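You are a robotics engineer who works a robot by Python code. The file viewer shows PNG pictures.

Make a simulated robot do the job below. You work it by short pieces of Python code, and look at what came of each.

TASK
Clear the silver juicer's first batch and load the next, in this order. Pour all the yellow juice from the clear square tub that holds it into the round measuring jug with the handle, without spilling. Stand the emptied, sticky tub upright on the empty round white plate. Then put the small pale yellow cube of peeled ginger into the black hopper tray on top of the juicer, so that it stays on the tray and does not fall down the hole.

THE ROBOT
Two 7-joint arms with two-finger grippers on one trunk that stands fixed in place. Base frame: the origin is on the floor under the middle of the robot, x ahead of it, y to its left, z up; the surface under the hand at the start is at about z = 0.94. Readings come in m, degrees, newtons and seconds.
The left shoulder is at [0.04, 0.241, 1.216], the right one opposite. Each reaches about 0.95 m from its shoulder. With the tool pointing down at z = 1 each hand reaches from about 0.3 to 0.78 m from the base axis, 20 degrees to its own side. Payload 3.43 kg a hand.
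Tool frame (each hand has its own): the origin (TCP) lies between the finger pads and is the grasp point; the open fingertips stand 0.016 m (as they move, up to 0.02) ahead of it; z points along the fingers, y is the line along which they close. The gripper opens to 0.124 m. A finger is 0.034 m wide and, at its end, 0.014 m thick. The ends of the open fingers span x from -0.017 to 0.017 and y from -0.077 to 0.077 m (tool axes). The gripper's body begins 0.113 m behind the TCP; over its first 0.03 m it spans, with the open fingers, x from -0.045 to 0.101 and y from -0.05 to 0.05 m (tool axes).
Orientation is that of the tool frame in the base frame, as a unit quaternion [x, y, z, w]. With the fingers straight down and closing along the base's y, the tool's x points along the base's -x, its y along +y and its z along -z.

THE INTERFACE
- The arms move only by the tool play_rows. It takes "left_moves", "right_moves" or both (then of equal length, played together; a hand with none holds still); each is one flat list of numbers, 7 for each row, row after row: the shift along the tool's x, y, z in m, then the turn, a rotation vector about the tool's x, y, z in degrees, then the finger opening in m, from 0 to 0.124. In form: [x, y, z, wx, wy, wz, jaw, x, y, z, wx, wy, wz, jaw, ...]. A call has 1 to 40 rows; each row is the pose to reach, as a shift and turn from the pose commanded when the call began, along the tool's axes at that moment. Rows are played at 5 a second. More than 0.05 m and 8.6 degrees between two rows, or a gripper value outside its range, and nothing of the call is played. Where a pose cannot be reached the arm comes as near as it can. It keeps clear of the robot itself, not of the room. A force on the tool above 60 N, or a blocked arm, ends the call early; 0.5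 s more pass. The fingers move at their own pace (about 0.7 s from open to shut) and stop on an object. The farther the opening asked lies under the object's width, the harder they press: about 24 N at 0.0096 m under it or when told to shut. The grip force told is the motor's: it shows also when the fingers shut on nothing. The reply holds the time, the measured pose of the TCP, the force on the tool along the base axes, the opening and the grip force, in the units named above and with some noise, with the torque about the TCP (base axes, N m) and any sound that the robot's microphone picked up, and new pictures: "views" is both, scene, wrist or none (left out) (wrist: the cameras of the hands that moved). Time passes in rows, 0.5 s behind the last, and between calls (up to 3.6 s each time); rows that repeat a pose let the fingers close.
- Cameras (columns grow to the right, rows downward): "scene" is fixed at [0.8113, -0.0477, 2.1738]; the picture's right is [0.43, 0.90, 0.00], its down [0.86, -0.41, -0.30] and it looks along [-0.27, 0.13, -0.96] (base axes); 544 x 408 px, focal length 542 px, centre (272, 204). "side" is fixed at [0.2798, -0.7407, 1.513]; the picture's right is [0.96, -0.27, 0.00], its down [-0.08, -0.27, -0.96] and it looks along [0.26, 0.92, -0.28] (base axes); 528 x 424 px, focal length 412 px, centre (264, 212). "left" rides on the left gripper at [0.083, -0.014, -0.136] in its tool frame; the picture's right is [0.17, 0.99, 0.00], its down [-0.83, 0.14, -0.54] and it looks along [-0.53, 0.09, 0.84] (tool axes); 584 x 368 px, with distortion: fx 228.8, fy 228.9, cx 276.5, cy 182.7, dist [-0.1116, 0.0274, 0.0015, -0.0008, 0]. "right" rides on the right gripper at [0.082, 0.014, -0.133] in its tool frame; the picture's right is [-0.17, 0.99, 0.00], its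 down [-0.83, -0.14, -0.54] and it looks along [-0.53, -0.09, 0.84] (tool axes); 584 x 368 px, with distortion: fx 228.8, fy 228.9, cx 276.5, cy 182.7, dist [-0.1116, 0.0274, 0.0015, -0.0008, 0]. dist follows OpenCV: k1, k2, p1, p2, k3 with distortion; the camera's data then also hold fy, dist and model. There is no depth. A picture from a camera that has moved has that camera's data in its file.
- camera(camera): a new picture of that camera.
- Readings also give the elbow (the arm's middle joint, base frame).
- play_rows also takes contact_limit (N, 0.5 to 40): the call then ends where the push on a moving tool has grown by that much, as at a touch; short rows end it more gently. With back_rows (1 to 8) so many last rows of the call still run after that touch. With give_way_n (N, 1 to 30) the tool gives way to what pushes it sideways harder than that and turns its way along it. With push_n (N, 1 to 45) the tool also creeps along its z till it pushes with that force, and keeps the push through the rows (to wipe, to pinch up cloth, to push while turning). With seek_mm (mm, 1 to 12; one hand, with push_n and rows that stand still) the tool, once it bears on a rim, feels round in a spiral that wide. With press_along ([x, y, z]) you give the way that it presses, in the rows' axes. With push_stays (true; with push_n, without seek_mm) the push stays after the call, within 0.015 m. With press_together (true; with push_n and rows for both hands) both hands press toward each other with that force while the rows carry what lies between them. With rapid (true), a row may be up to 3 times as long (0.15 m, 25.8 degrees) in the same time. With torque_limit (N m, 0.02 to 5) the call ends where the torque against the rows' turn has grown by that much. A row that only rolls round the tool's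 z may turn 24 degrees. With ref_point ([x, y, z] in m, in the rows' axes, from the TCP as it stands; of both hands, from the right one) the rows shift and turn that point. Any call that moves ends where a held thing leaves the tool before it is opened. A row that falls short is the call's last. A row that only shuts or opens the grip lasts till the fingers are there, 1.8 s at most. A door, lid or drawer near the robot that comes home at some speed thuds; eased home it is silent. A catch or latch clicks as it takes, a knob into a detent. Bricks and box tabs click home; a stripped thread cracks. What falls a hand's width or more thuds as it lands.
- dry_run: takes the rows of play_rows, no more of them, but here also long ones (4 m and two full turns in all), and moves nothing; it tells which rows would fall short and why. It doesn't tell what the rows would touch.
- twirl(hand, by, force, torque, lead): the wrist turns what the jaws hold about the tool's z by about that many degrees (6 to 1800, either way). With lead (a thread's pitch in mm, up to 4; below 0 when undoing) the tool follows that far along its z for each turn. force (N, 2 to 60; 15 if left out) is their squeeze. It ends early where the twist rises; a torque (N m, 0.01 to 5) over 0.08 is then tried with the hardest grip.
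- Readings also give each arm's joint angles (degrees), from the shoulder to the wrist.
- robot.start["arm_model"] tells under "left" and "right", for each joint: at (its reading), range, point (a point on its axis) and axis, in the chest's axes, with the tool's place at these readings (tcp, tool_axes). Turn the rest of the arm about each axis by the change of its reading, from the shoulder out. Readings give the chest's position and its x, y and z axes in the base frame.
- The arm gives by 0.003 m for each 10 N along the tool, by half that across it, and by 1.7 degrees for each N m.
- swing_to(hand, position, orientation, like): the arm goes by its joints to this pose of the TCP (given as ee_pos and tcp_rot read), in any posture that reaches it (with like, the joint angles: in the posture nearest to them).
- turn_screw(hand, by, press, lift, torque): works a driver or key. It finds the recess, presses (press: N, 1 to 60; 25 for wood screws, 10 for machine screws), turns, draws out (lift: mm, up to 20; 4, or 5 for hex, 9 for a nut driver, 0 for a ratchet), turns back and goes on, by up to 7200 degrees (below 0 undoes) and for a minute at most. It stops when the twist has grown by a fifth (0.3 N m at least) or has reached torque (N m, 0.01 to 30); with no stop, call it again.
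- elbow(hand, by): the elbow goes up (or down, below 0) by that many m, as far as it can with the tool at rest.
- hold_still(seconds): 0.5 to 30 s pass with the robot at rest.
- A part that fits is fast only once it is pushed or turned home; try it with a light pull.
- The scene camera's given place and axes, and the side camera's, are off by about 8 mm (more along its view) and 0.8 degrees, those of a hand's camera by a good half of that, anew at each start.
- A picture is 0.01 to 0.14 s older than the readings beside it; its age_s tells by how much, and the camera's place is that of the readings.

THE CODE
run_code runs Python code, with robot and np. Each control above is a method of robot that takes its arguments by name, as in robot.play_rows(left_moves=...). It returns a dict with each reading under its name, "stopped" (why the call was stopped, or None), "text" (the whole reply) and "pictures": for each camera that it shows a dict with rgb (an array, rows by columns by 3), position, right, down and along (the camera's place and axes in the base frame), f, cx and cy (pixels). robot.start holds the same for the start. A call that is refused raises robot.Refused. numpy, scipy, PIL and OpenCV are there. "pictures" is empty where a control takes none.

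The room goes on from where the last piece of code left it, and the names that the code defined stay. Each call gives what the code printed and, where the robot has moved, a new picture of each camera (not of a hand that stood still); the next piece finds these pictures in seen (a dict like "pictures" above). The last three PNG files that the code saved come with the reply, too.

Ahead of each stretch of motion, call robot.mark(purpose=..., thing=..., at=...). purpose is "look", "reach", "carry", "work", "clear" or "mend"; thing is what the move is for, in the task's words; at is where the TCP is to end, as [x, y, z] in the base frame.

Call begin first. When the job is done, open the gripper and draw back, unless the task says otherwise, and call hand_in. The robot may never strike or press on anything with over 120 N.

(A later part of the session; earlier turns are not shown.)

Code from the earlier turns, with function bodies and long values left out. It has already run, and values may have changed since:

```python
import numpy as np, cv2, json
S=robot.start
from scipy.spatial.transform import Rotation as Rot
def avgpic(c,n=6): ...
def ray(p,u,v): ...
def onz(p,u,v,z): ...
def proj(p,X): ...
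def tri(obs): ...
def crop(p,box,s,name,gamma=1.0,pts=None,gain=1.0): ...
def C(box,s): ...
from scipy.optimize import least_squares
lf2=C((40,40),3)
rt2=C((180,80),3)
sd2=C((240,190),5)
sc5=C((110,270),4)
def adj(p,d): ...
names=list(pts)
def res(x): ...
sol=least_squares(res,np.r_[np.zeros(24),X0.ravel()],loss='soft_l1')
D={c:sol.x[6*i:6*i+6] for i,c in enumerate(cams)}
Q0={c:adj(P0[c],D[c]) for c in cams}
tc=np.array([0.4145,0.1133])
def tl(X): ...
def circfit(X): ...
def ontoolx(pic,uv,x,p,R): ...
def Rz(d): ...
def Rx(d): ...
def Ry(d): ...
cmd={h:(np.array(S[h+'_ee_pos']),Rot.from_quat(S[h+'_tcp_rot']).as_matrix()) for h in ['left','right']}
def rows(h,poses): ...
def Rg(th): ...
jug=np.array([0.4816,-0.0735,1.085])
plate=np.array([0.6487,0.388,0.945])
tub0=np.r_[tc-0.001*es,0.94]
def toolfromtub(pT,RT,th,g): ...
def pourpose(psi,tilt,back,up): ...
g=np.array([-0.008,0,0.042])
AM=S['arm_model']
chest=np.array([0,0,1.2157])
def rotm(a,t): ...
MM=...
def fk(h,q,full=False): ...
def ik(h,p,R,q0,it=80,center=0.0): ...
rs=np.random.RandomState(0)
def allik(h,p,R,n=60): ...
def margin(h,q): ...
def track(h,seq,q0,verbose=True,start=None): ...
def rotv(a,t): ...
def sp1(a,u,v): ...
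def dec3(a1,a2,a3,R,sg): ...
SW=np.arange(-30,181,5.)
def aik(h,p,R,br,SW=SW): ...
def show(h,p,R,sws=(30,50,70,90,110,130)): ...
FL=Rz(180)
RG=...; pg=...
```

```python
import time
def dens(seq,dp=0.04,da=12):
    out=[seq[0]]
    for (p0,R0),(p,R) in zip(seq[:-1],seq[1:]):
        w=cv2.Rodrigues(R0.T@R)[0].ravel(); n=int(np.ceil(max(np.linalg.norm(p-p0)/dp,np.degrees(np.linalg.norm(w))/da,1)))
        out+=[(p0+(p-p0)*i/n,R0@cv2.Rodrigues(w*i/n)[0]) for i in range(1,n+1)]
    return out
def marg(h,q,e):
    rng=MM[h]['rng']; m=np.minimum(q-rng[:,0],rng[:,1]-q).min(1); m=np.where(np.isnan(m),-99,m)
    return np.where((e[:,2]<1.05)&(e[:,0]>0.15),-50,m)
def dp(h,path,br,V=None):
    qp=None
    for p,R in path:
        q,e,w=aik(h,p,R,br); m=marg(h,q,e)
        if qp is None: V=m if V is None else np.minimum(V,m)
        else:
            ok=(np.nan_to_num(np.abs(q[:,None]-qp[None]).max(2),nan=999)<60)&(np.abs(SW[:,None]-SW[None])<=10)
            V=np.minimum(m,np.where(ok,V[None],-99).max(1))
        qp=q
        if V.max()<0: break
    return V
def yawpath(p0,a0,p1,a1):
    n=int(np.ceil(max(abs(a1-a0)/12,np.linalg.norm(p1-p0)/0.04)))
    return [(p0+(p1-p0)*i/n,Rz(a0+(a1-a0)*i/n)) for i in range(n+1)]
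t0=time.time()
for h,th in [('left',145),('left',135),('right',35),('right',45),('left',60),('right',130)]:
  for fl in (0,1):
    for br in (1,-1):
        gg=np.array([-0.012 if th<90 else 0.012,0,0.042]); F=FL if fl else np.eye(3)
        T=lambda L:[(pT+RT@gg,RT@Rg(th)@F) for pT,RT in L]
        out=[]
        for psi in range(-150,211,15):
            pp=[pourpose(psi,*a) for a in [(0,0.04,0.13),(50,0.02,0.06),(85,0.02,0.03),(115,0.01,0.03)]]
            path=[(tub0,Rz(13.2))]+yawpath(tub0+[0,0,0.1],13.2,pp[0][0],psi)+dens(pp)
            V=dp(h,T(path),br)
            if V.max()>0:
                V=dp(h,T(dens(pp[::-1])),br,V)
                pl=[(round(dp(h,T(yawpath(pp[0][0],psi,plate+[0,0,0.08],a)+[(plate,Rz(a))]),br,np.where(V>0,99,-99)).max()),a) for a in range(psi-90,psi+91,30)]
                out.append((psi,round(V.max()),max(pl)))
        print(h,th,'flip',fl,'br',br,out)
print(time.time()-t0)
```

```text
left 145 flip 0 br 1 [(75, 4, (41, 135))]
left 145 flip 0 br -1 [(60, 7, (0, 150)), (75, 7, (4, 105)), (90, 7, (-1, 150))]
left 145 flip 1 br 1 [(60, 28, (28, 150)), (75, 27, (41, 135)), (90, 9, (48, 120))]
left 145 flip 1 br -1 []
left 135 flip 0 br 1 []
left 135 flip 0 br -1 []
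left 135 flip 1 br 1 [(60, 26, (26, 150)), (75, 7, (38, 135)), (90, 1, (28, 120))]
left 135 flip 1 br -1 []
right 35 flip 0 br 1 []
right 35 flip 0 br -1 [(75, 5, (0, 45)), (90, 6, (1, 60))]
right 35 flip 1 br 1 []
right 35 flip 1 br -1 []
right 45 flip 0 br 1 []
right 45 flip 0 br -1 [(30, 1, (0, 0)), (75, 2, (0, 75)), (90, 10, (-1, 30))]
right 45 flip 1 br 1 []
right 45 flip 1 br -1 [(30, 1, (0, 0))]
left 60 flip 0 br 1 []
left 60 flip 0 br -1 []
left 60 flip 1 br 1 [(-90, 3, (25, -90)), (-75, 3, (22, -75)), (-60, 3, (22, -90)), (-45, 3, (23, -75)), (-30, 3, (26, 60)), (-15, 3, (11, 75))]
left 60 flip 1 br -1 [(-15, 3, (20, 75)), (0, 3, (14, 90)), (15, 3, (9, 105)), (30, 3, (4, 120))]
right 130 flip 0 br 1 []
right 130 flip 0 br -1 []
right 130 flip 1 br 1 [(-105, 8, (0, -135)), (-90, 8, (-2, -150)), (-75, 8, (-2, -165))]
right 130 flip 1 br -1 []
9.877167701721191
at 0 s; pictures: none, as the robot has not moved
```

```python
ju=np.array([np.cos(np.radians(56.6)),np.sin(np.radians(56.6)),0]); jv=np.array([ju[1],-ju[0],0])
def jl(X): return np.round([(X-jug)@ju,(X-jug)@jv,X[2]],3)
hop_rim=np.array([onz(Q0['scene'],*sc5(*uv),1.254) for uv in [(222,300),(245,170),(300,110),(400,90),(560,108),(660,150),(697,230),(686,350),(640,425),(540,450),(400,436),(270,400)]])
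print('rim',[jl(X) for X in hop_rim])
print('floor',[jl(onz(Q0['scene'],*sc5(*uv),1.22)) for uv in [(272,270),(460,140),(658,280),(470,410)]])
print('hole',[jl(onz(Q0['scene'],*sc5(*uv),1.215)) for uv in [(445,275),(500,208),(548,275),(497,345)]])
X,e=tri([(Q0['scene'],*sc5(768,328)),(Q0['right'],*rt2(486,462)),(Q0['left'],*lf2(460,570))]);print('handle',jl(X),e)
X,e=tri([(Q0['side'],*sd2(572,790)),(Q0['right'],*rt2(390,288))]);print('base corner',jl(X),e)
X,e=tri([(Q0['side'],*sd2(800,757)),(Q0['right'],*rt2(243,368)),(Q0['left'],*lf2(218,420))]);print('nozzle',jl(X),e)
print('handle ends',[jl(onz(Q0['scene'],*sc5(*uv),1.1)) for uv in [(785,172),(750,483)]])
print('base',[jl(onz(Q0['scene'],*sc5(*uv),0.98)) for uv in [(700,155),(950,188),(1010,270),(510,465)]])
for k in ['ginger','binA','binB','binC']: print(k,jl(sol.x[24:].reshape(-1,3)[names.index(k)]))
TH=145; G=np.array([0.014,0,0.043]); RGt=Rg(TH)@FL
def T(pT,RT): return pT+RT@G,RT@RGt
for psi in (65,75):
    pg,RG=T(tub0,Rz(13.2))
    seq=[(np.array([0.44,0.17,1.35]),Rz(-80)@Rg(90),0.124),(np.array([0.5,0.14,1.2]),Rz(-150)@Rg(70),0.124),(pg-0.1*RG[:,2],RG,0.124),(pg,RG,0.124),(pg+[0,0,0.12],RG,0.124)]
    for a in [(0,-0.03,0.125),(55,0.005,0.06),(85,0.012,0.03),(115,0.005,0.03),(55,0.0,0.07),(0,-0.03,0.13)]:
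        seq.append((*T(*pourpose(psi,*a)),0.124))
    seq+=[(*T(plate+[0,0,0.1],Rz(135)),0.124),(*T(plate,Rz(135)),0.124)]
    print(psi,robot.dry_run(left_moves=rows('left',seq))['text'])
    for p,R,_ in seq:
        q,e,w=aik('left',p,R,1,np.array([60.,90,120])); print(np.round(w,2),*np.round(q).astype(int))
```

```text
rim [array([0.025, 0.251, 1.254]), array([0.025, 0.198, 1.254]), array([0.043, 0.17 , 1.254]), array([0.083, 0.157, 1.254]), array([0.151, 0.155, 1.254]), array([0.195, 0.167, 1.254]), array([0.215, 0.197, 1.254]), array([0.216, 0.245, 1.254]), array([0.201, 0.277, 1.254]), array([0.163, 0.292, 1.254]), array([0.106, 0.294, 1.254]), array([0.051, 0.287, 1.254])]
floor [array([0.037, 0.235, 1.22 ]), array([0.108, 0.171, 1.22 ]), array([0.201, 0.218, 1.22 ]), array([0.13 , 0.281, 1.22 ])]
hole [array([0.11 , 0.228, 1.215]), array([0.13 , 0.197, 1.215]), array([0.154, 0.222, 1.215]), array([0.137, 0.253, 1.215])]
handle [0.267 0.219 1.098] [array([ 6.1, -3.8]), array([-3.6, -0.9]), array([-1.6,  1. ])]
base corner [0.133 0.142 0.98 ] [array([ 0.8, -0.5]), array([ 0. , -0.7])]
nozzle [0.014 0.228 1.093] [array([ 1.9, -1.7]), array([ 0., -0.]), array([ 0.5, -1.6])]
handle ends [array([0.256, 0.154, 1.1  ]), array([0.256, 0.299, 1.1  ])]
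base [array([0.216, 0.139, 0.98 ]), array([0.352, 0.139, 0.98 ]), array([0.388, 0.178, 0.98 ]), array([0.137, 0.31 , 0.98 ])]
ginger [0.034 0.108 0.947]
binA [-0.089  0.173  1.039]
binB [-0.09   0.284  1.037]
binC [0.027 0.172 1.037]
65 left hand would fall short: row 9, 10 (row 9: joint 5, 6, 7 at its end (1 is at the shoulder); short by 0.025 m and 159.0 degrees; another posture of the arm reaches the last pose)
code15:24: RuntimeWarning: invalid value encountered in cast
  q,e,w=aik('left',p,R,1,np.array([60.,90,120])); print(np.round(w,2),*np.round(q).astype(int))
[0.44 0.17 1.6 ] [                 108                   25                  -49                   86 -9223372036854775808 -9223372036854775808 -9223372036854775808] [ 128   33  -82   86 -134  167   87] [ 150   30 -117   86  -87  129  103]
[0.57 0.18 1.43] [                  91                   26                  -54                   80 -9223372036854775808 -9223372036854775808 -9223372036854775808] [ 110   32  -87   80 -107  139   34] [ 131   27 -121   80  -73  116   34]
[0.7  0.18 1.18] [                  76                   14                  -59                   46 -9223372036854775808 -9223372036854775808 -9223372036854775808] [                  87                   17                  -90                   46 -9223372036854775808 -9223372036854775808 -9223372036854775808] [  98   14 -121   46  -99  161  -27]
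[0.62 0.16 1.12] [                  64                   23                  -59                   74 -9223372036854775808 -9223372036854775808 -9223372036854775808] [  82   27  -91   74 -101  141   11] [ 100   22 -124   74  -69  122    9]
[0.62 0.16 1.24] [                  74                   23                  -57                   76 -9223372036854775808 -9223372036854775808 -9223372036854775808] [  92   28  -90   76 -101  153   10] [ 111   23 -122   76  -69  134    6]
[0.61 0.11 1.29] [ 79  18 -57  76 -93 102  94] [ 97  23 -88  76 -59  83  88] [ 115   19 -119   76  -26   75   72]
[0.55 0.13 1.25] [ 70  26 -56  94 -91  60  73] [ 93  32 -89  94 -51  36  61] [ 116   26 -122   94   12   31   16]
[0.51 0.15 1.19] [ 61  31 -56 103 -81  36  49] [ 87  38 -91 103 -11  16   4] [ 113   30 -125  103   59   33  -61]
[0.48 0.16 1.14] [ 54  35 -55 109 -43  24  -9] [ 82  41 -92 109  39  27 -81] [ 110   33 -128  109   65   54 -108]
[0.55 0.13 1.26] [ 71  26 -56  95 -91  60  74] [ 94  33 -89  95 -51  37  63] [ 117   27 -122   95   11   31   17]
[0.61 0.11 1.3 ] [ 79  17 -57  76 -93 103  94] [ 97  23 -88  76 -59  84  89] [ 115   19 -119   76  -26   75   72]
[0.5  0.54 1.23] [  45   63  -24   88 -102   78  122] [ 94  75 -93  88 -67  54 119] [ 139   62 -158   88  -20   41   95]
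[0.5  0.54 1.13] [  32   59  -18   86 -102   72  116] [ 66  73 -73  86 -68  48 114] [ 120   66 -146   86  -17   34   86]
75 left hand would fall short: row 9, 10 (row 9: joint 5, 7 at its end (1 is at the shoulder); short by 0.03 m and 190.0 degrees; another posture of the arm reaches the last pose)
[0.44 0.17 1.6 ] [                 108                   25                  -49                   86 -9223372036854775808 -9223372036854775808 -9223372036854775808] [ 128   33  -82   86 -134  167   87] [ 150   30 -117   86  -87  129  103]
[0.57 0.18 1.43] [                  91                   26                  -54                   80 -9223372036854775808 -9223372036854775808 -9223372036854775808] [ 110   32  -87   80 -107  139   34] [ 131   27 -121   80  -73  116   34]
[0.7  0.18 1.18] [                  76                   14                  -59                   46 -9223372036854775808 -9223372036854775808 -9223372036854775808] [                  87                   17                  -90                   46 -9223372036854775808 -9223372036854775808 -9223372036854775808] [  98   14 -121   46  -99  161  -27]
[0.62 0.16 1.12] [                  64                   23                  -59                   74 -9223372036854775808 -9223372036854775808 -9223372036854775808] [  82   27  -91   74 -101  141   11] [ 100   22 -124   74  -69  122    9]
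[0.62 0.16 1.24] [                  74                   23                  -57                   76 -9223372036854775808 -9223372036854775808 -9223372036854775808] [  92   28  -90   76 -101  153   10] [ 111   23 -122   76  -69  134    6]
[0.57 0.12 1.29] [ 76  23 -56  87 -94  92 109] [ 97  29 -88  87 -60  70 104] [ 118   24 -120   87  -22   60   83]
[0.51 0.14 1.25] [  68   29  -55  103 -105   55   92] [ 93  36 -89 103 -73  27  91] [ 119   30 -123  103   26   15   13]
[0.47 0.15 1.19] [  59   33  -55  112 -109   31   78] [  87   41  -91  112 -139    2  140] [ 115   33 -127  112   93   28  -91]
[0.44 0.16 1.14] [ 51  37 -55 118 -78  10  29] [  82   44  -93  118   82   22 -123] [ 111   35 -129  118   85   53 -129]
[0.51 0.14 1.26] [  69   30  -55  104 -106   55   93] [ 94  37 -89 104 -73  27  93] [ 120   30 -123  104   24   15   16]
[0.57 0.12 1.3 ] [ 77  22 -56  86 -94  92 109] [ 97  29 -88  86 -60  71 104] [ 118   24 -120   86  -22   60   83]
[0.5  0.54 1.23] [  45   63  -24   88 -102   78  122] [ 94  75 -93  88 -67  54 119] [ 139   62 -158   88  -20   41   95]
[0.5  0.54 1.13] [  32   59  -18   86 -102   72  116] [ 66  73 -73  86 -68  48 114] [ 120   66 -146   86  -17   34   86]
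at 0 s; pictures: scene, side
```

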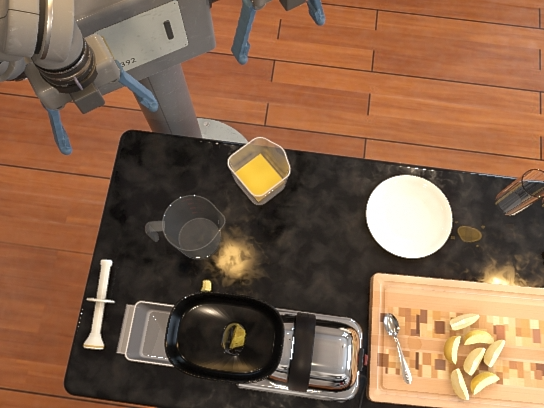

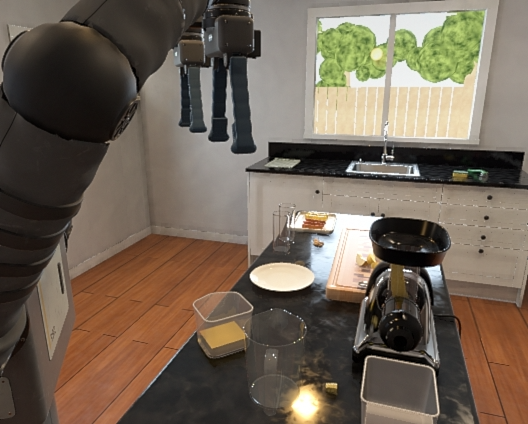

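```python
from scipy.interpolate import CubicSpline, PchipInterpolator
def rows(h,poses):
    p0,R0=cmd[h]; out=[]; prev=np.zeros(3)
    for p,R,j in poses:
        w=Rot.from_matrix(R0.T@R).as_rotvec(degrees=True); n=np.linalg.norm(w)
        if n>1e-6:
            w2=w-360*w/n
            if np.linalg.norm(w2-prev)<np.linalg.norm(w-prev): w=w2
        prev=w; out+=list(R0.T@(p-p0))+list(w)+[j]
    return [float(x) for x in out]
def ang(Ra,Rb): return np.degrees(np.linalg.norm(cv2.Rodrigues(Ra.T@Rb)[0]))
def timed(f,dp=0.04,da=8.0,ramp=3,ramp2=None):
    # f(s), s in 0..1 -> (p,R,jaw); trapezoid speed profile
    ramp2=ramp if ramp2 is None else ramp2
    ss=np.linspace(0,1,401); L=[f(s) for s in ss]
    c=np.r_[0,np.cumsum([max((np.linalg.norm(b[0]-a[0])/dp)**4+(ang(a[1],b[1])/da)**4,1e-24)**0.25 for a,b in zip(L[:-1],L[1:])])]
    n=1
    while True:
        i=np.arange(n)+0.5; v=np.minimum(1,np.minimum(i/max(ramp,1e-6),(n-i)/max(ramp2,1e-6)))
        if v.sum()>=c[-1]: break
        n+=1
    return [f(s) for s in np.interp(np.cumsum(v)/v.sum()*c[-1],c,ss)]
last={}
def play(h,poses,**kw):
    global last
    r=robot.play_rows(**{h+'_moves':rows(h,poses)},**kw); last=r
    if r['stopped'] is None: cmd[h]=(poses[-1][0].copy(),poses[-1][1].copy())
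    else: cmd[h]=meas(h,r)
    rep(h,r); return r
def meas(h,r): return np.array(r[h+'_ee_pos']),Rot.from_quat(r[h+'_tcp_rot']).as_matrix()
def rep(h,r):
    p,R=meas(h,r)
    print('stop',r['stopped'],'t',r['t'],'pos',p,'err',p-cmd[h][0],round(ang(R,cmd[h][1]),2),'F',r[h+'_wrist_force'],'M',r[h+'_ft_torque'],'w',r[h+'_width'],'g',r[h+'_grip_force'],'q',r[h+'_joint angles'],'elb',r[h+'_elbow'])
    ex={k:v for k,v in r.items() if k not in S}
    if ex: print(ex)
def dry(h,poses):
    if len(poses)>40: poses=[poses[int(i)] for i in np.linspace(0,len(poses)-1,40)]
    return robot.dry_run(**{h+'_moves':rows(h,poses)})['text']
PSI=62
ppre=tub0+Rz(13.2)@[0.092,0,0.10]; THpre=42
kn=[0,0.4,0.75,1]
ip=PchipInterpolator(kn,np.array([cmd['left'][0],[0.45,0.17,1.30],[0.51,0.145,1.14],ppre]))
ia=PchipInterpolator(kn,np.array([[4.05,90],[-80,84],[-148,62],[-166.8,THpre]]))
def fa(s):
    y,t=ia(s); return ip(s),Rz(13.2)@Ry(90-t)@Rz(y-13.2)@Rg(90),0.124
print(ang(fa(0)[1],cmd['left'][1]),ang(fa(1)[1],Rz(13.2)@Rg(180-THpre)@FL))
A=timed(fa,0.04,8.2,2,3); print(len(A),dry('left',A))
for p,R,_ in A[::3]+A[-1:]:
    q,e,w=aik('left',p,R,1,np.array([90,105.,120])); print(np.round(w,2),*np.round(q))
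seq=A[3::4]+A[-1:]+[(pg,RG,0.124),(pg+[0,0,0.08],RG,0.124)]
for a in [(0,-0.03,0.125),(55,0.005,0.06),(70,0.01,0.04),(85,0.012,0.03),(100,0.01,0.03),(115,0.005,0.03),(55,0.0,0.07),(0,-0.03,0.13)]:
    seq.append((*T(*pourpose(PSI,*a)),0.124))
seq+=[(*T(plate+[0,0,0.1],Rz(120)),0.124),(*T(plate,Rz(120)),0.124)]
print(dry('left',seq))
```

```text
0.03692213342345985 0.0
26 every row is in reach
[0.38 0.18 1.69] [139.  30. -80.  77.  nan  nan  nan] [149.  30. -98.  77.  nan  nan  nan] [ 159.   28. -114.   77. -100.  154.  165.]
[0.4  0.18 1.66] [135.  32. -81.  81.  nan  nan  nan] [ 146.   32.  -99.   81. -114.  161.  147.] [ 157.   29. -116.   81.  -92.  144.  152.]
[0.43 0.18 1.62] [131.  33. -82.  85.  nan  nan  nan] [ 142.   33. -100.   85. -106.  149.  133.] [ 153.   30. -117.   85.  -87.  135.  135.]
[0.46 0.18 1.57] [ 126.   34.  -83.   87. -127.  162.  104.] [ 138.   34. -101.   87. -101.  141.  115.] [ 149.   30. -118.   87.  -84.  128.  116.]
[0.49 0.18 1.52] [ 120.   34.  -84.   87. -121.  153.   88.] [ 132.   34. -102.   87.  -99.  135.   95.] [ 143.   30. -119.   87.  -82.  122.   95.]
[0.54 0.17 1.47] [ 114.   32.  -86.   83. -118.  150.   65.] [ 125.   32. -103.   83.  -97.  133.   71.] [ 136.   28. -120.   83.  -81.  121.   70.]
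[0.59 0.17 1.41] [ 107.   29.  -87.   77. -118.  149.   39.] [ 117.   28. -104.   77.  -97.  134.   44.] [ 127.   25. -121.   77.  -80.  123.   44.]
[0.64 0.17 1.31] [  99.   26.  -89.   68. -118.  152.   12.] [ 107.   25. -105.   68.  -97.  138.   17.] [ 115.   22. -121.   68.  -80.  128.   17.]
[0.68 0.17 1.21] [  90.   21.  -90.   58. -126.  164.  -15.] [  97.   20. -106.   58. -101.  148.   -6.] [ 104.   18. -122.   58.  -83.  139.   -6.]
[0.68 0.17 1.2 ] [  89.   21.  -90.   57. -127.  166.  -17.] [  96.   20. -106.   57. -102.  149.   -8.] [ 103.   17. -122.   57.  -84.  140.   -7.]
every row is in reach
at 0 s; pictures: scene, side
```

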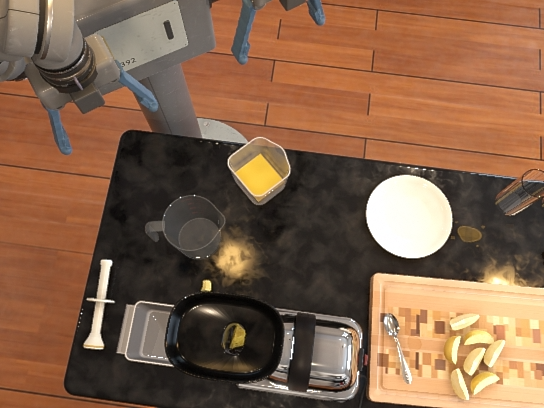

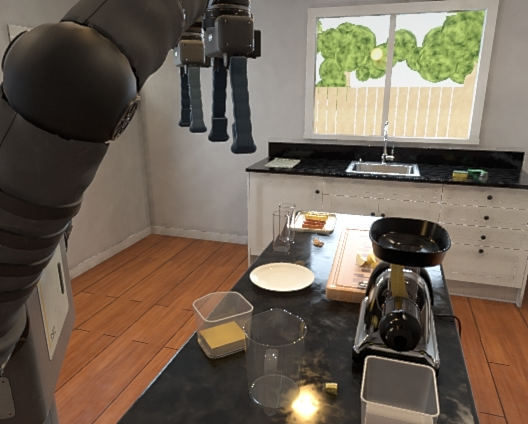

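```python
robot.mark(purpose='reach',thing='clear square tub with the yellow juice',at=[float(x) for x in pg])
r=play('left',A)
def handcal(h):
    R=Rot.from_quat(S[h+'_tcp_rot']).as_matrix(); return np.r_[R.T@D[h][:3],R.T@D[h][3:]]
HC={h:handcal(h) for h in ['left','right']}
def pic(c,n=3):
    p=avgpic(c,n)
    if c in HC:
        R=cmd[c][1]; q=adj(p,np.r_[R@HC[c][:3],R@HC[c][3:]])
    else: q=adj(p,D[c])
    q['raw']=p; return q
def rrect(a,b,r,z,sp=0,n=12):
    L=[]
    for k,(sx,sy) in enumerate([(1,1),(-1,1),(-1,-1),(1,-1)]):
        for t in np.linspace(0,np.pi/2,6): L.append([sx*(a-r)+r*np.cos(t+k*np.pi/2),sy*(b-r)+r*np.sin(t+k*np.pi/2),z])
        if k==0 and sp: L.append([0,b+sp,z])
    L=np.array(L+[L[0]]); out=[]
    for u,v in zip(L[:-1],L[1:]):
        m=max(1,int(np.linalg.norm(v-u)/0.004)); out+=[u+(v-u)*i/m for i in range(m)]
    return np.array(out)
TUB=[rrect(0.059,0.052,0.018,0.10,0.016),rrect(0.054,0.049,0.018,0.001),rrect(0.0457,0.0393,0.0001,0.025)+[0,0.001,0]]
def tubpts(pT,RT): return [pT+X@RT.T for X in TUB]
L1=pic('left'); crop(L1,(120,0,460,300),4,'a.png',0.8,pts=tubpts(tub0,Rz(13.2)))
def tippts(h,w=0.069):
    p,R=meas(h,last); return [np.array([p+R@[x,s*w,0.009] for x in np.linspace(-0.017,0.017,7) for s in (-1,1)])]
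S1=pic('scene'); crop(S1,(200,120,380,280),6,'b.png',0.8,pts=tubpts(tub0,Rz(13.2))+tippts('left'))
D1=pic('side'); crop(D1,(180,200,400,380),5,'c.png',0.8,pts=tubpts(tub0,Rz(13.2))+tippts('left'))
```

```text
stop None t 5.8 pos [0.5046 0.1328 1.0398] err [ 0.0003 -0.0005 -0.0002] 0.29 F [0.6, -0.5, 0.9] M [-0.02, -0.02, 0.02] w 0.124 g 0.3 q [100.5, 18.4, -116.3, 56.6, -89.1, 142.5, -6.9] elb [0.3972, 0.3314, 1.2672]
{"left joints allow a turn about the tool's z of": [160.0, -180.0]}
at 6 s; pictures: scene, left, side, a.png, b.png, c.png
```

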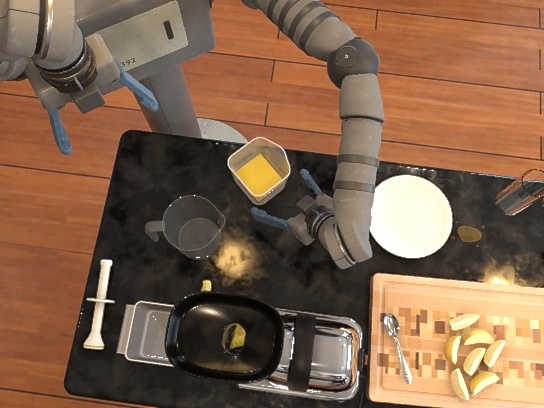

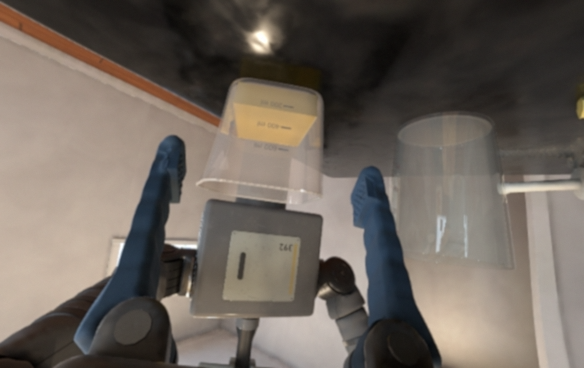

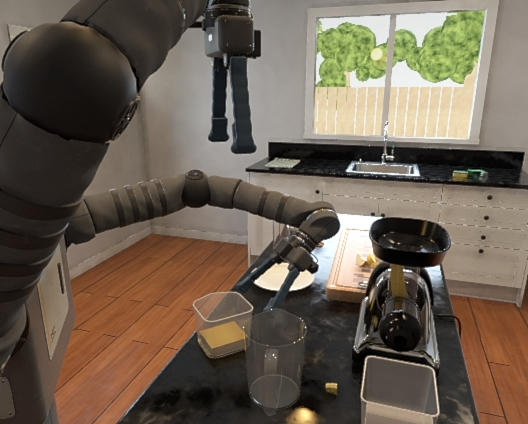

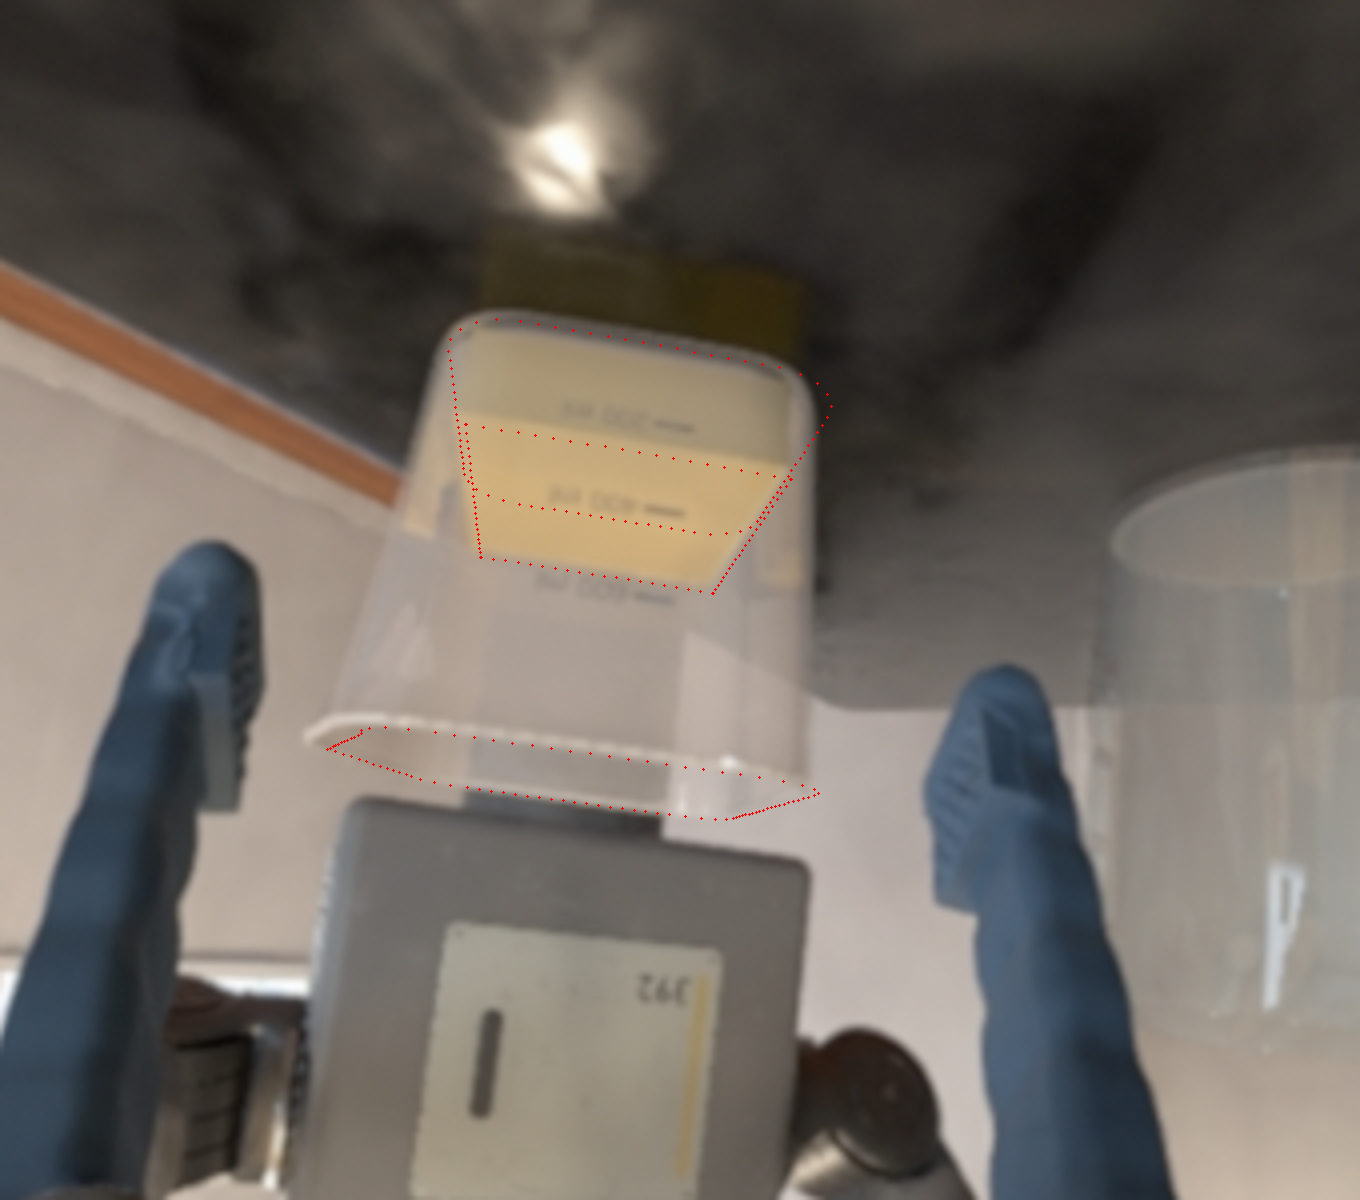

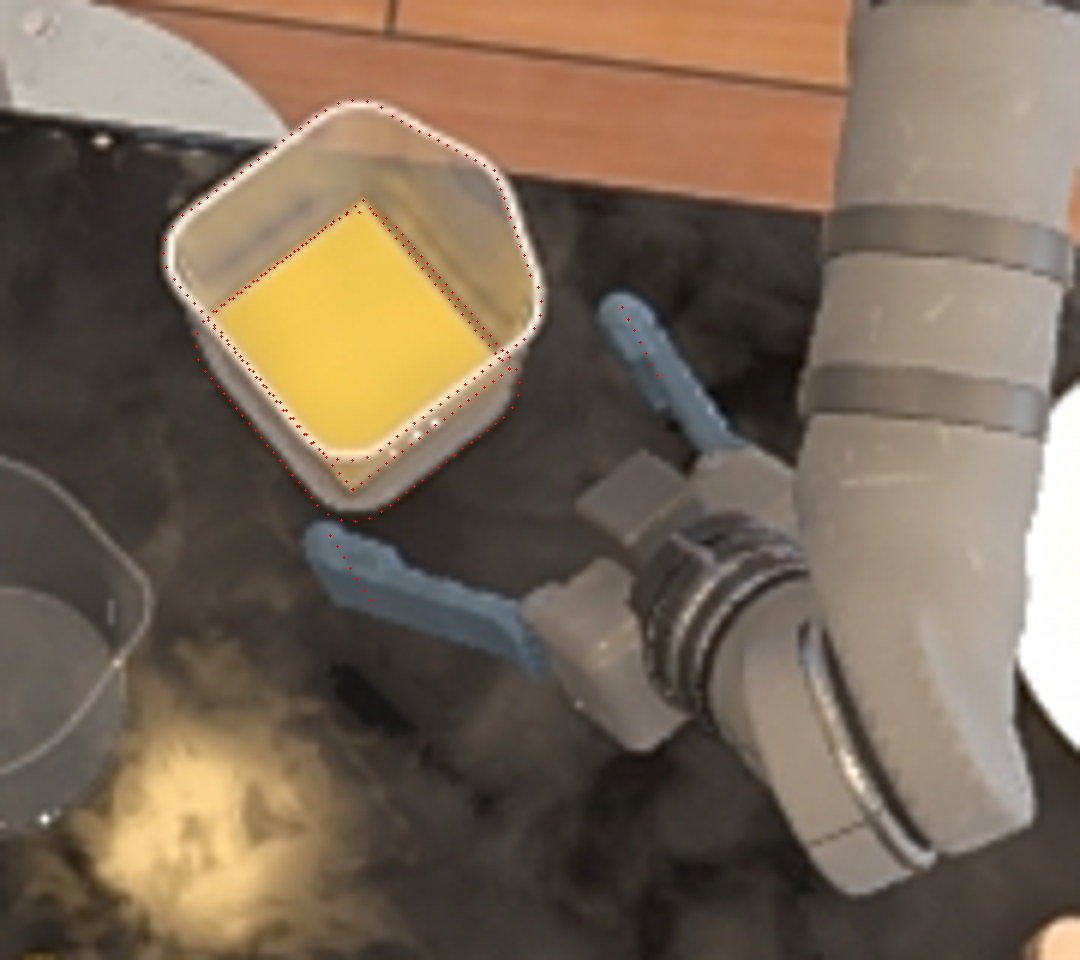

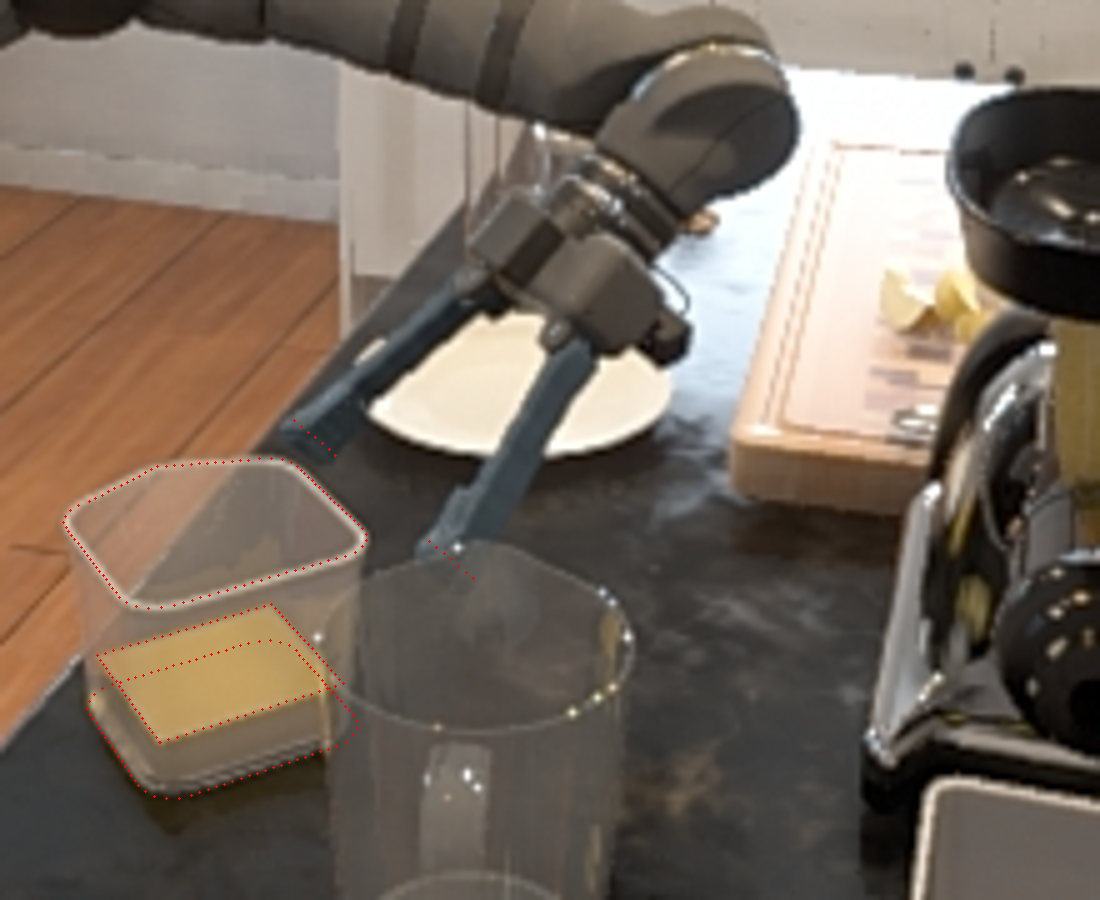

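```python
tub0=np.r_[tc,0.9395]
TUB=[rrect(0.059,0.0525,0.018,0.10,0.015),rrect(0.053,0.047,0.018,0.001),rrect(0.0457,0.0393,0.0001,0.025)]
spout=np.array([0,0.0675,0.10])
G=np.array([0.013,0,0.044])
pg,RG=T(tub0,Rz(13.2))
def lin(h,p1,R1,j0,j1=None,start=None):
    p0,R0=cmd[h] if start is None else start; w=cv2.Rodrigues(R0.T@R1)[0].ravel(); j1=j0 if j1 is None else j1
    return lambda s:(p0+(p1-p0)*s,R0@cv2.Rodrigues(w*s)[0],j0+(j1-j0)*s)
B=timed(lin('left',pg,RG,0.124),0.018,4,2,3)
JG=0.088
B+=[(pg,RG,0.11),(pg,RG,JG)]
print(len(B),dry('left',B))
r=play('left',B)
L2=pic('left'); crop(L2,(100,0,460,368),3,'a.png',0.8,pts=tubpts(tub0,Rz(13.2)))
S2=pic('scene'); crop(S2,(200,120,380,280),6,'b.png',0.8,pts=tubpts(tub0,Rz(13.2))[:1])
D2=pic('side'); crop(D2,(180,230,340,380),6,'c.png',0.8,pts=tubpts(tub0,Rz(13.2))[:1])
```

```text
10 every row is in reach
stop None t 8.9 pos [0.4275 0.1173 0.9817] err [ 0.0003  0.001  -0.0018] 0.17 F [-0.3, -0.1, 0.3] M [0.03, -0.04, -0.01] w 0.104 g 22.9 q [91.9, 25.7, -109.0, 74.0, -82.9, 129.3, 11.7] elb [0.3808, 0.3727, 1.2158]
{'left_mean force': [-0.12, 0.53, 0.15], 'right_mean force': [-0.28, 0.19, 0.37], "left joints allow a turn about the tool's z of": [180.0, -160.0]}
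at 9 s; pictures: scene, left, side, a.png, b.png, c.png
```

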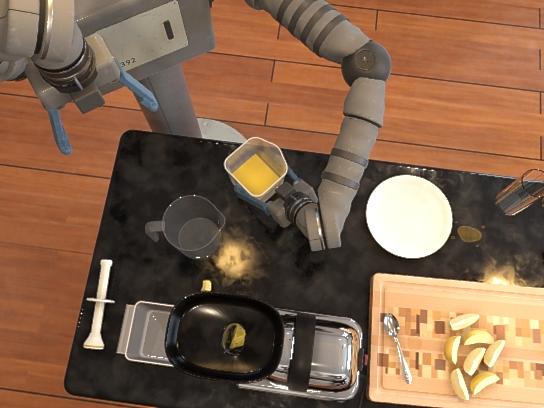

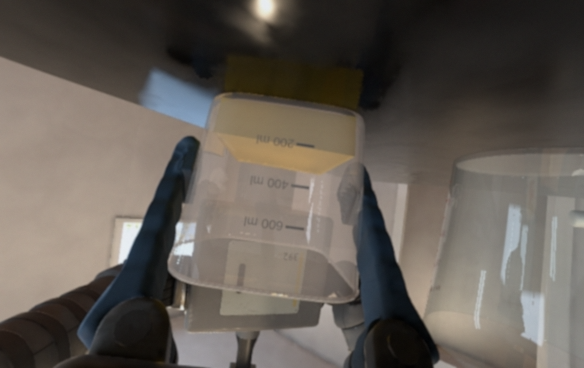

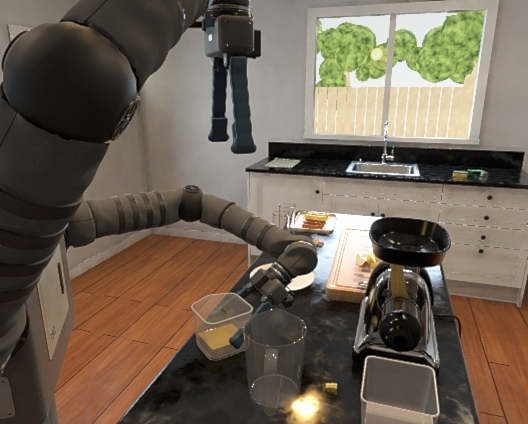

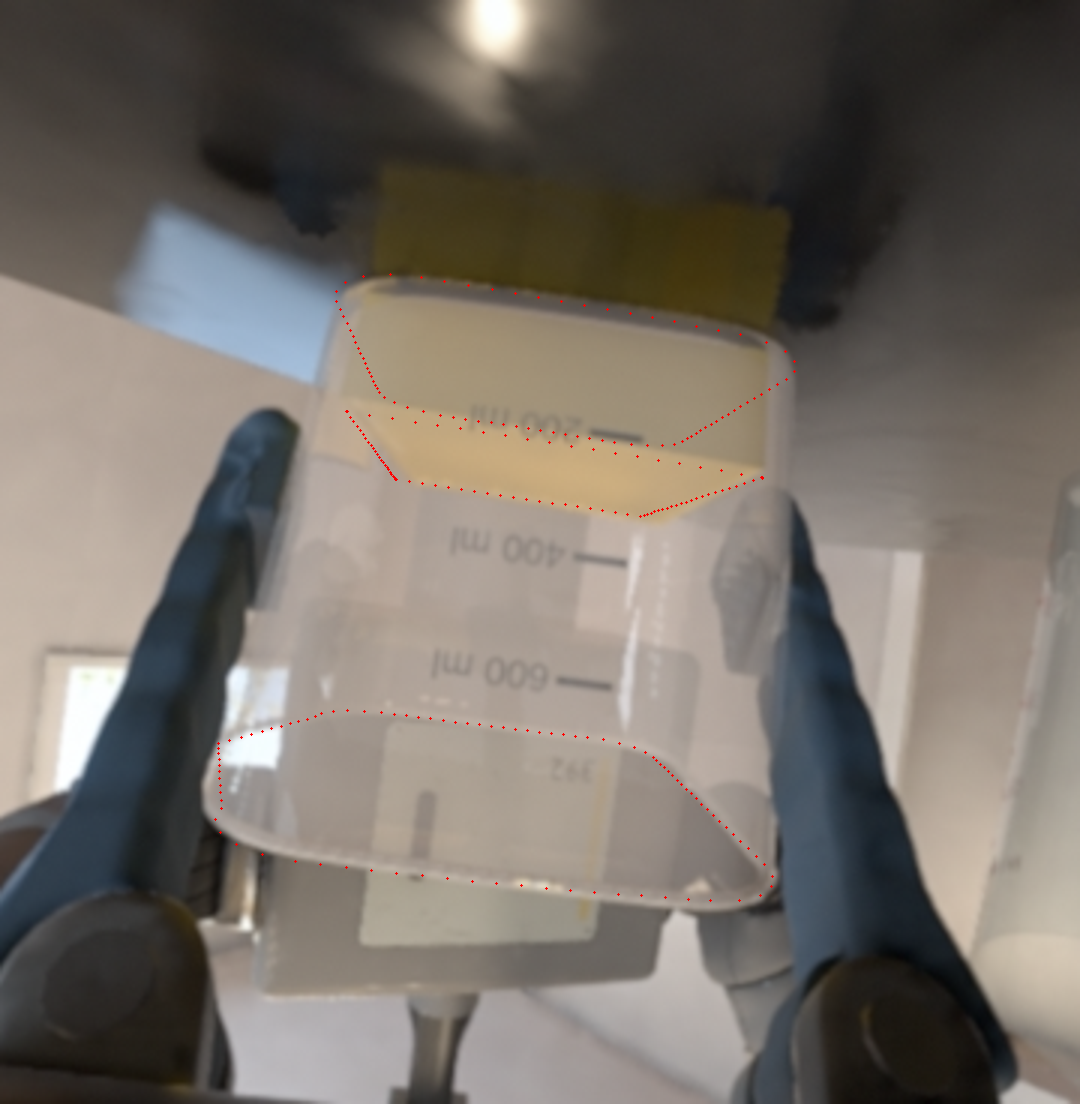

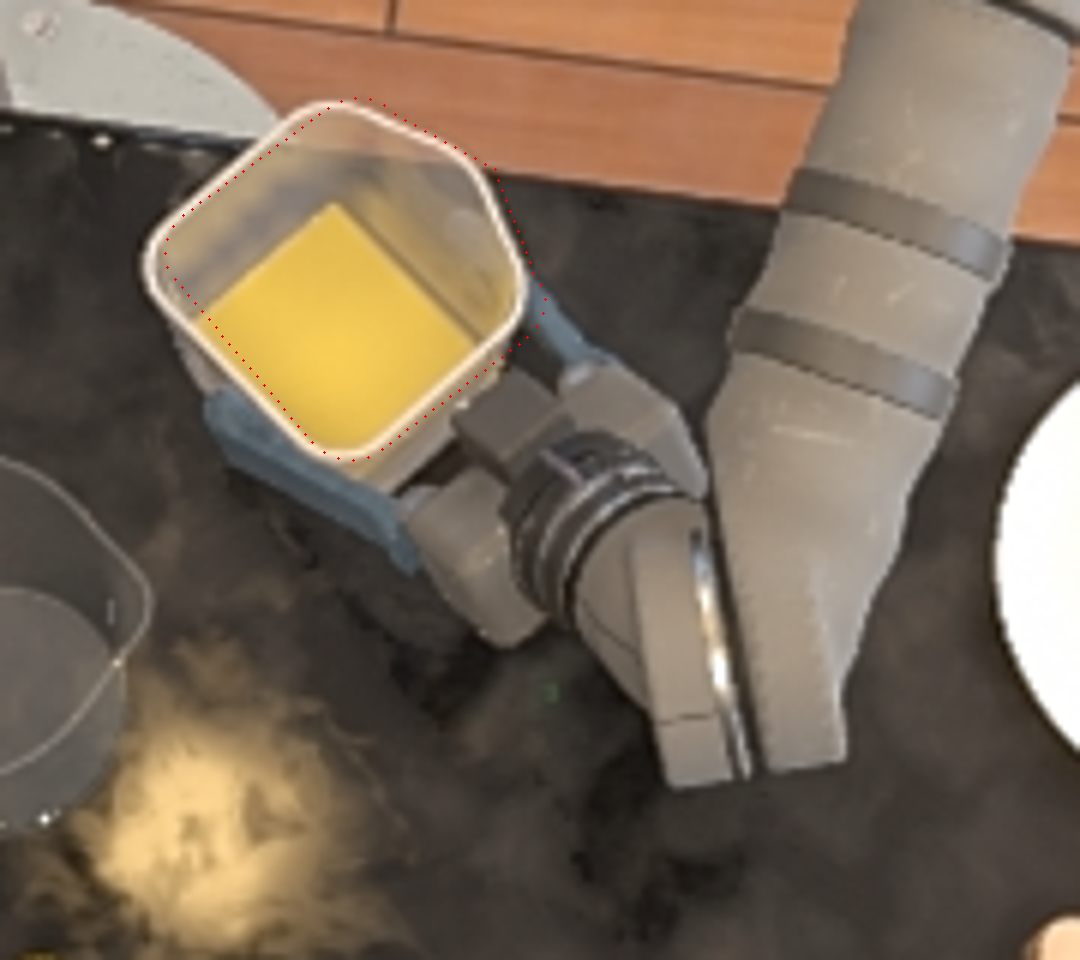

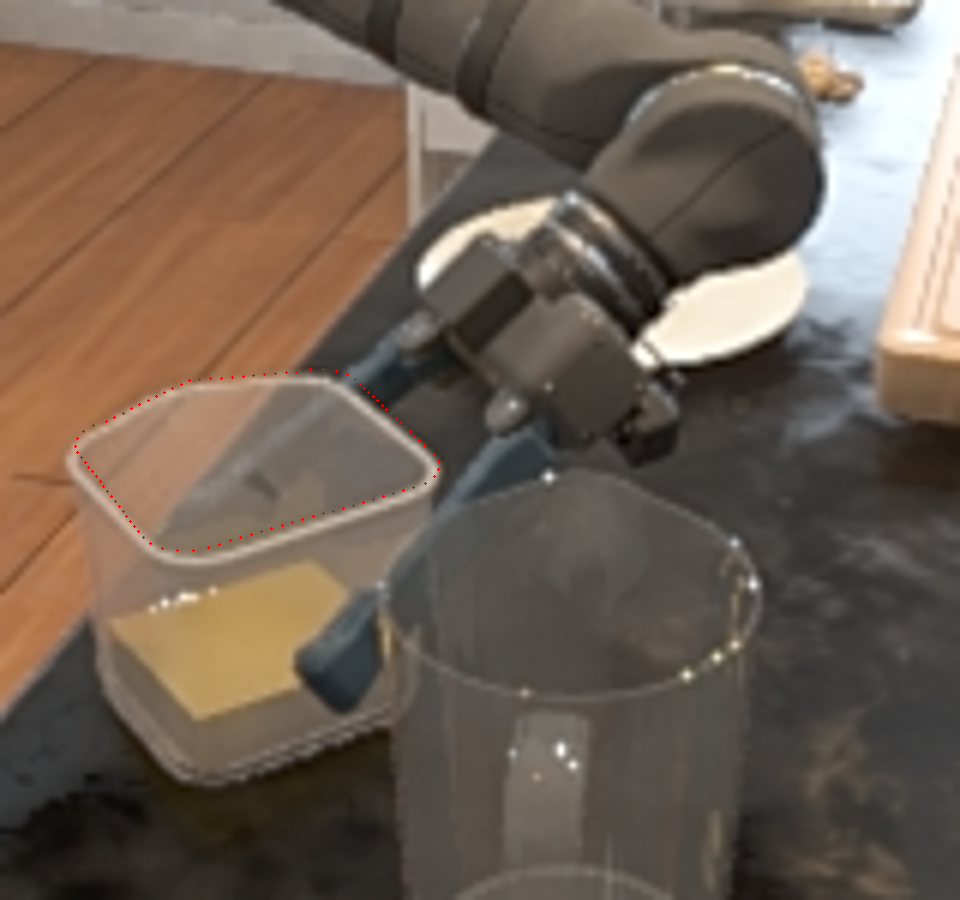

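```python
# grasp relation as seen by the fixed cameras
s6=C((200,120),6); d6=C((180,230),6)
def fitrim(obs,pT,RT,free=(0,1,2,3,4,5),pri=(0.01,0.01,0.01,0.1,0.1,0.1)):
    base=TUB[0]; M=np.concatenate([base+(np.roll(base,-1,0)-base)*t for t in np.linspace(0,1,10,endpoint=False)])
    def f(x):
        R=RT@Rot.from_rotvec(x[3:]).as_matrix(); X=pT+RT@x[:3]+M@R.T; r=[]
        for p,uvs in obs:
            uv=proj(p,X); r+=[np.linalg.norm(uv-u,axis=1).min()/0.4 for u in uvs]
        return np.r_[r,x/np.array(pri)]
    s=least_squares(f,np.zeros(6),x_scale=[0.01]*3+[0.1]*3); return s.x,np.abs(s.fun[:-6]).mean()*0.4
x,e=fitrim([(S2,[s6(*u) for u in [(150,265),(180,218),(280,131),(335,104),(410,131),(472,166),(500,230),(522,295),(480,358),(400,424),(340,458),(280,420),(180,320)]]),(D2,[d6(*u) for u in [(70,460),(110,511),(190,561),(290,538),(400,501),(434,470),(380,417),(320,378),(240,384),(130,416)]])],tub0,Rz(13.2),pri=(0.01,0.01,0.001,0.01,0.01,0.1))
print(x[:3],np.degrees(x[3:]),e)
il=PchipInterpolator([0,0.15,0.55,1],np.array([[*tub0,13.2],[*(tub0+[0,0,0.03]),13.2],[0.424,0.102,1.045,19],[0.452,0.06,1.113,34]]))
def fl_(s): v=il(s); return (*T(v[:3],Rz(v[3])),JG)
Lf=timed(fl_,0.024,4,3,3); Lf+=[Lf[-1]]; print(len(Lf),dry('left',Lf))
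robot.mark(purpose='carry',thing='clear square tub with the yellow juice',at=[float(x) for x in T(*pourpose(PSI,45,0.005,0.068))[0]])
r=play('left',Lf)
pT,RT=il(1)[:3],Rz(34)
L3=pic('left'); crop(L3,(100,0,460,368),3,'a.png',0.8,pts=tubpts(pT,RT))
S3=pic('scene'); crop(S3,(150,120,330,280),6,'b.png',0.8,pts=tubpts(pT,RT)[:1])
D3=pic('side'); crop(D3,(190,170,370,360),6,'c.png',0.8,pts=tubpts(pT,RT)[:1])
```

```text
[-0.0037 -0.0048 -0.0007] [ 0.2912 -0.147   2.9419] 0.35531462699463584
13 every row is in reach
stop None t 11.9 pos [0.4626 0.0672 1.1575] err [-0.0002 -0.0001  0.0005] 0.17 F [-0.3, 0.4, -2.3] M [0.03, 0.0, 0.02] w 0.104 g 22.7 q [101.5, 28.7, -96.3, 73.5, -69.6, 125.5, 41.0] elb [0.3701, 0.3921, 1.2771]
{"left joints allow a turn about the tool's z of": [210.0, -150.0]}
at 12 s; pictures: scene, left, side, a.png, b.png, c.png
```

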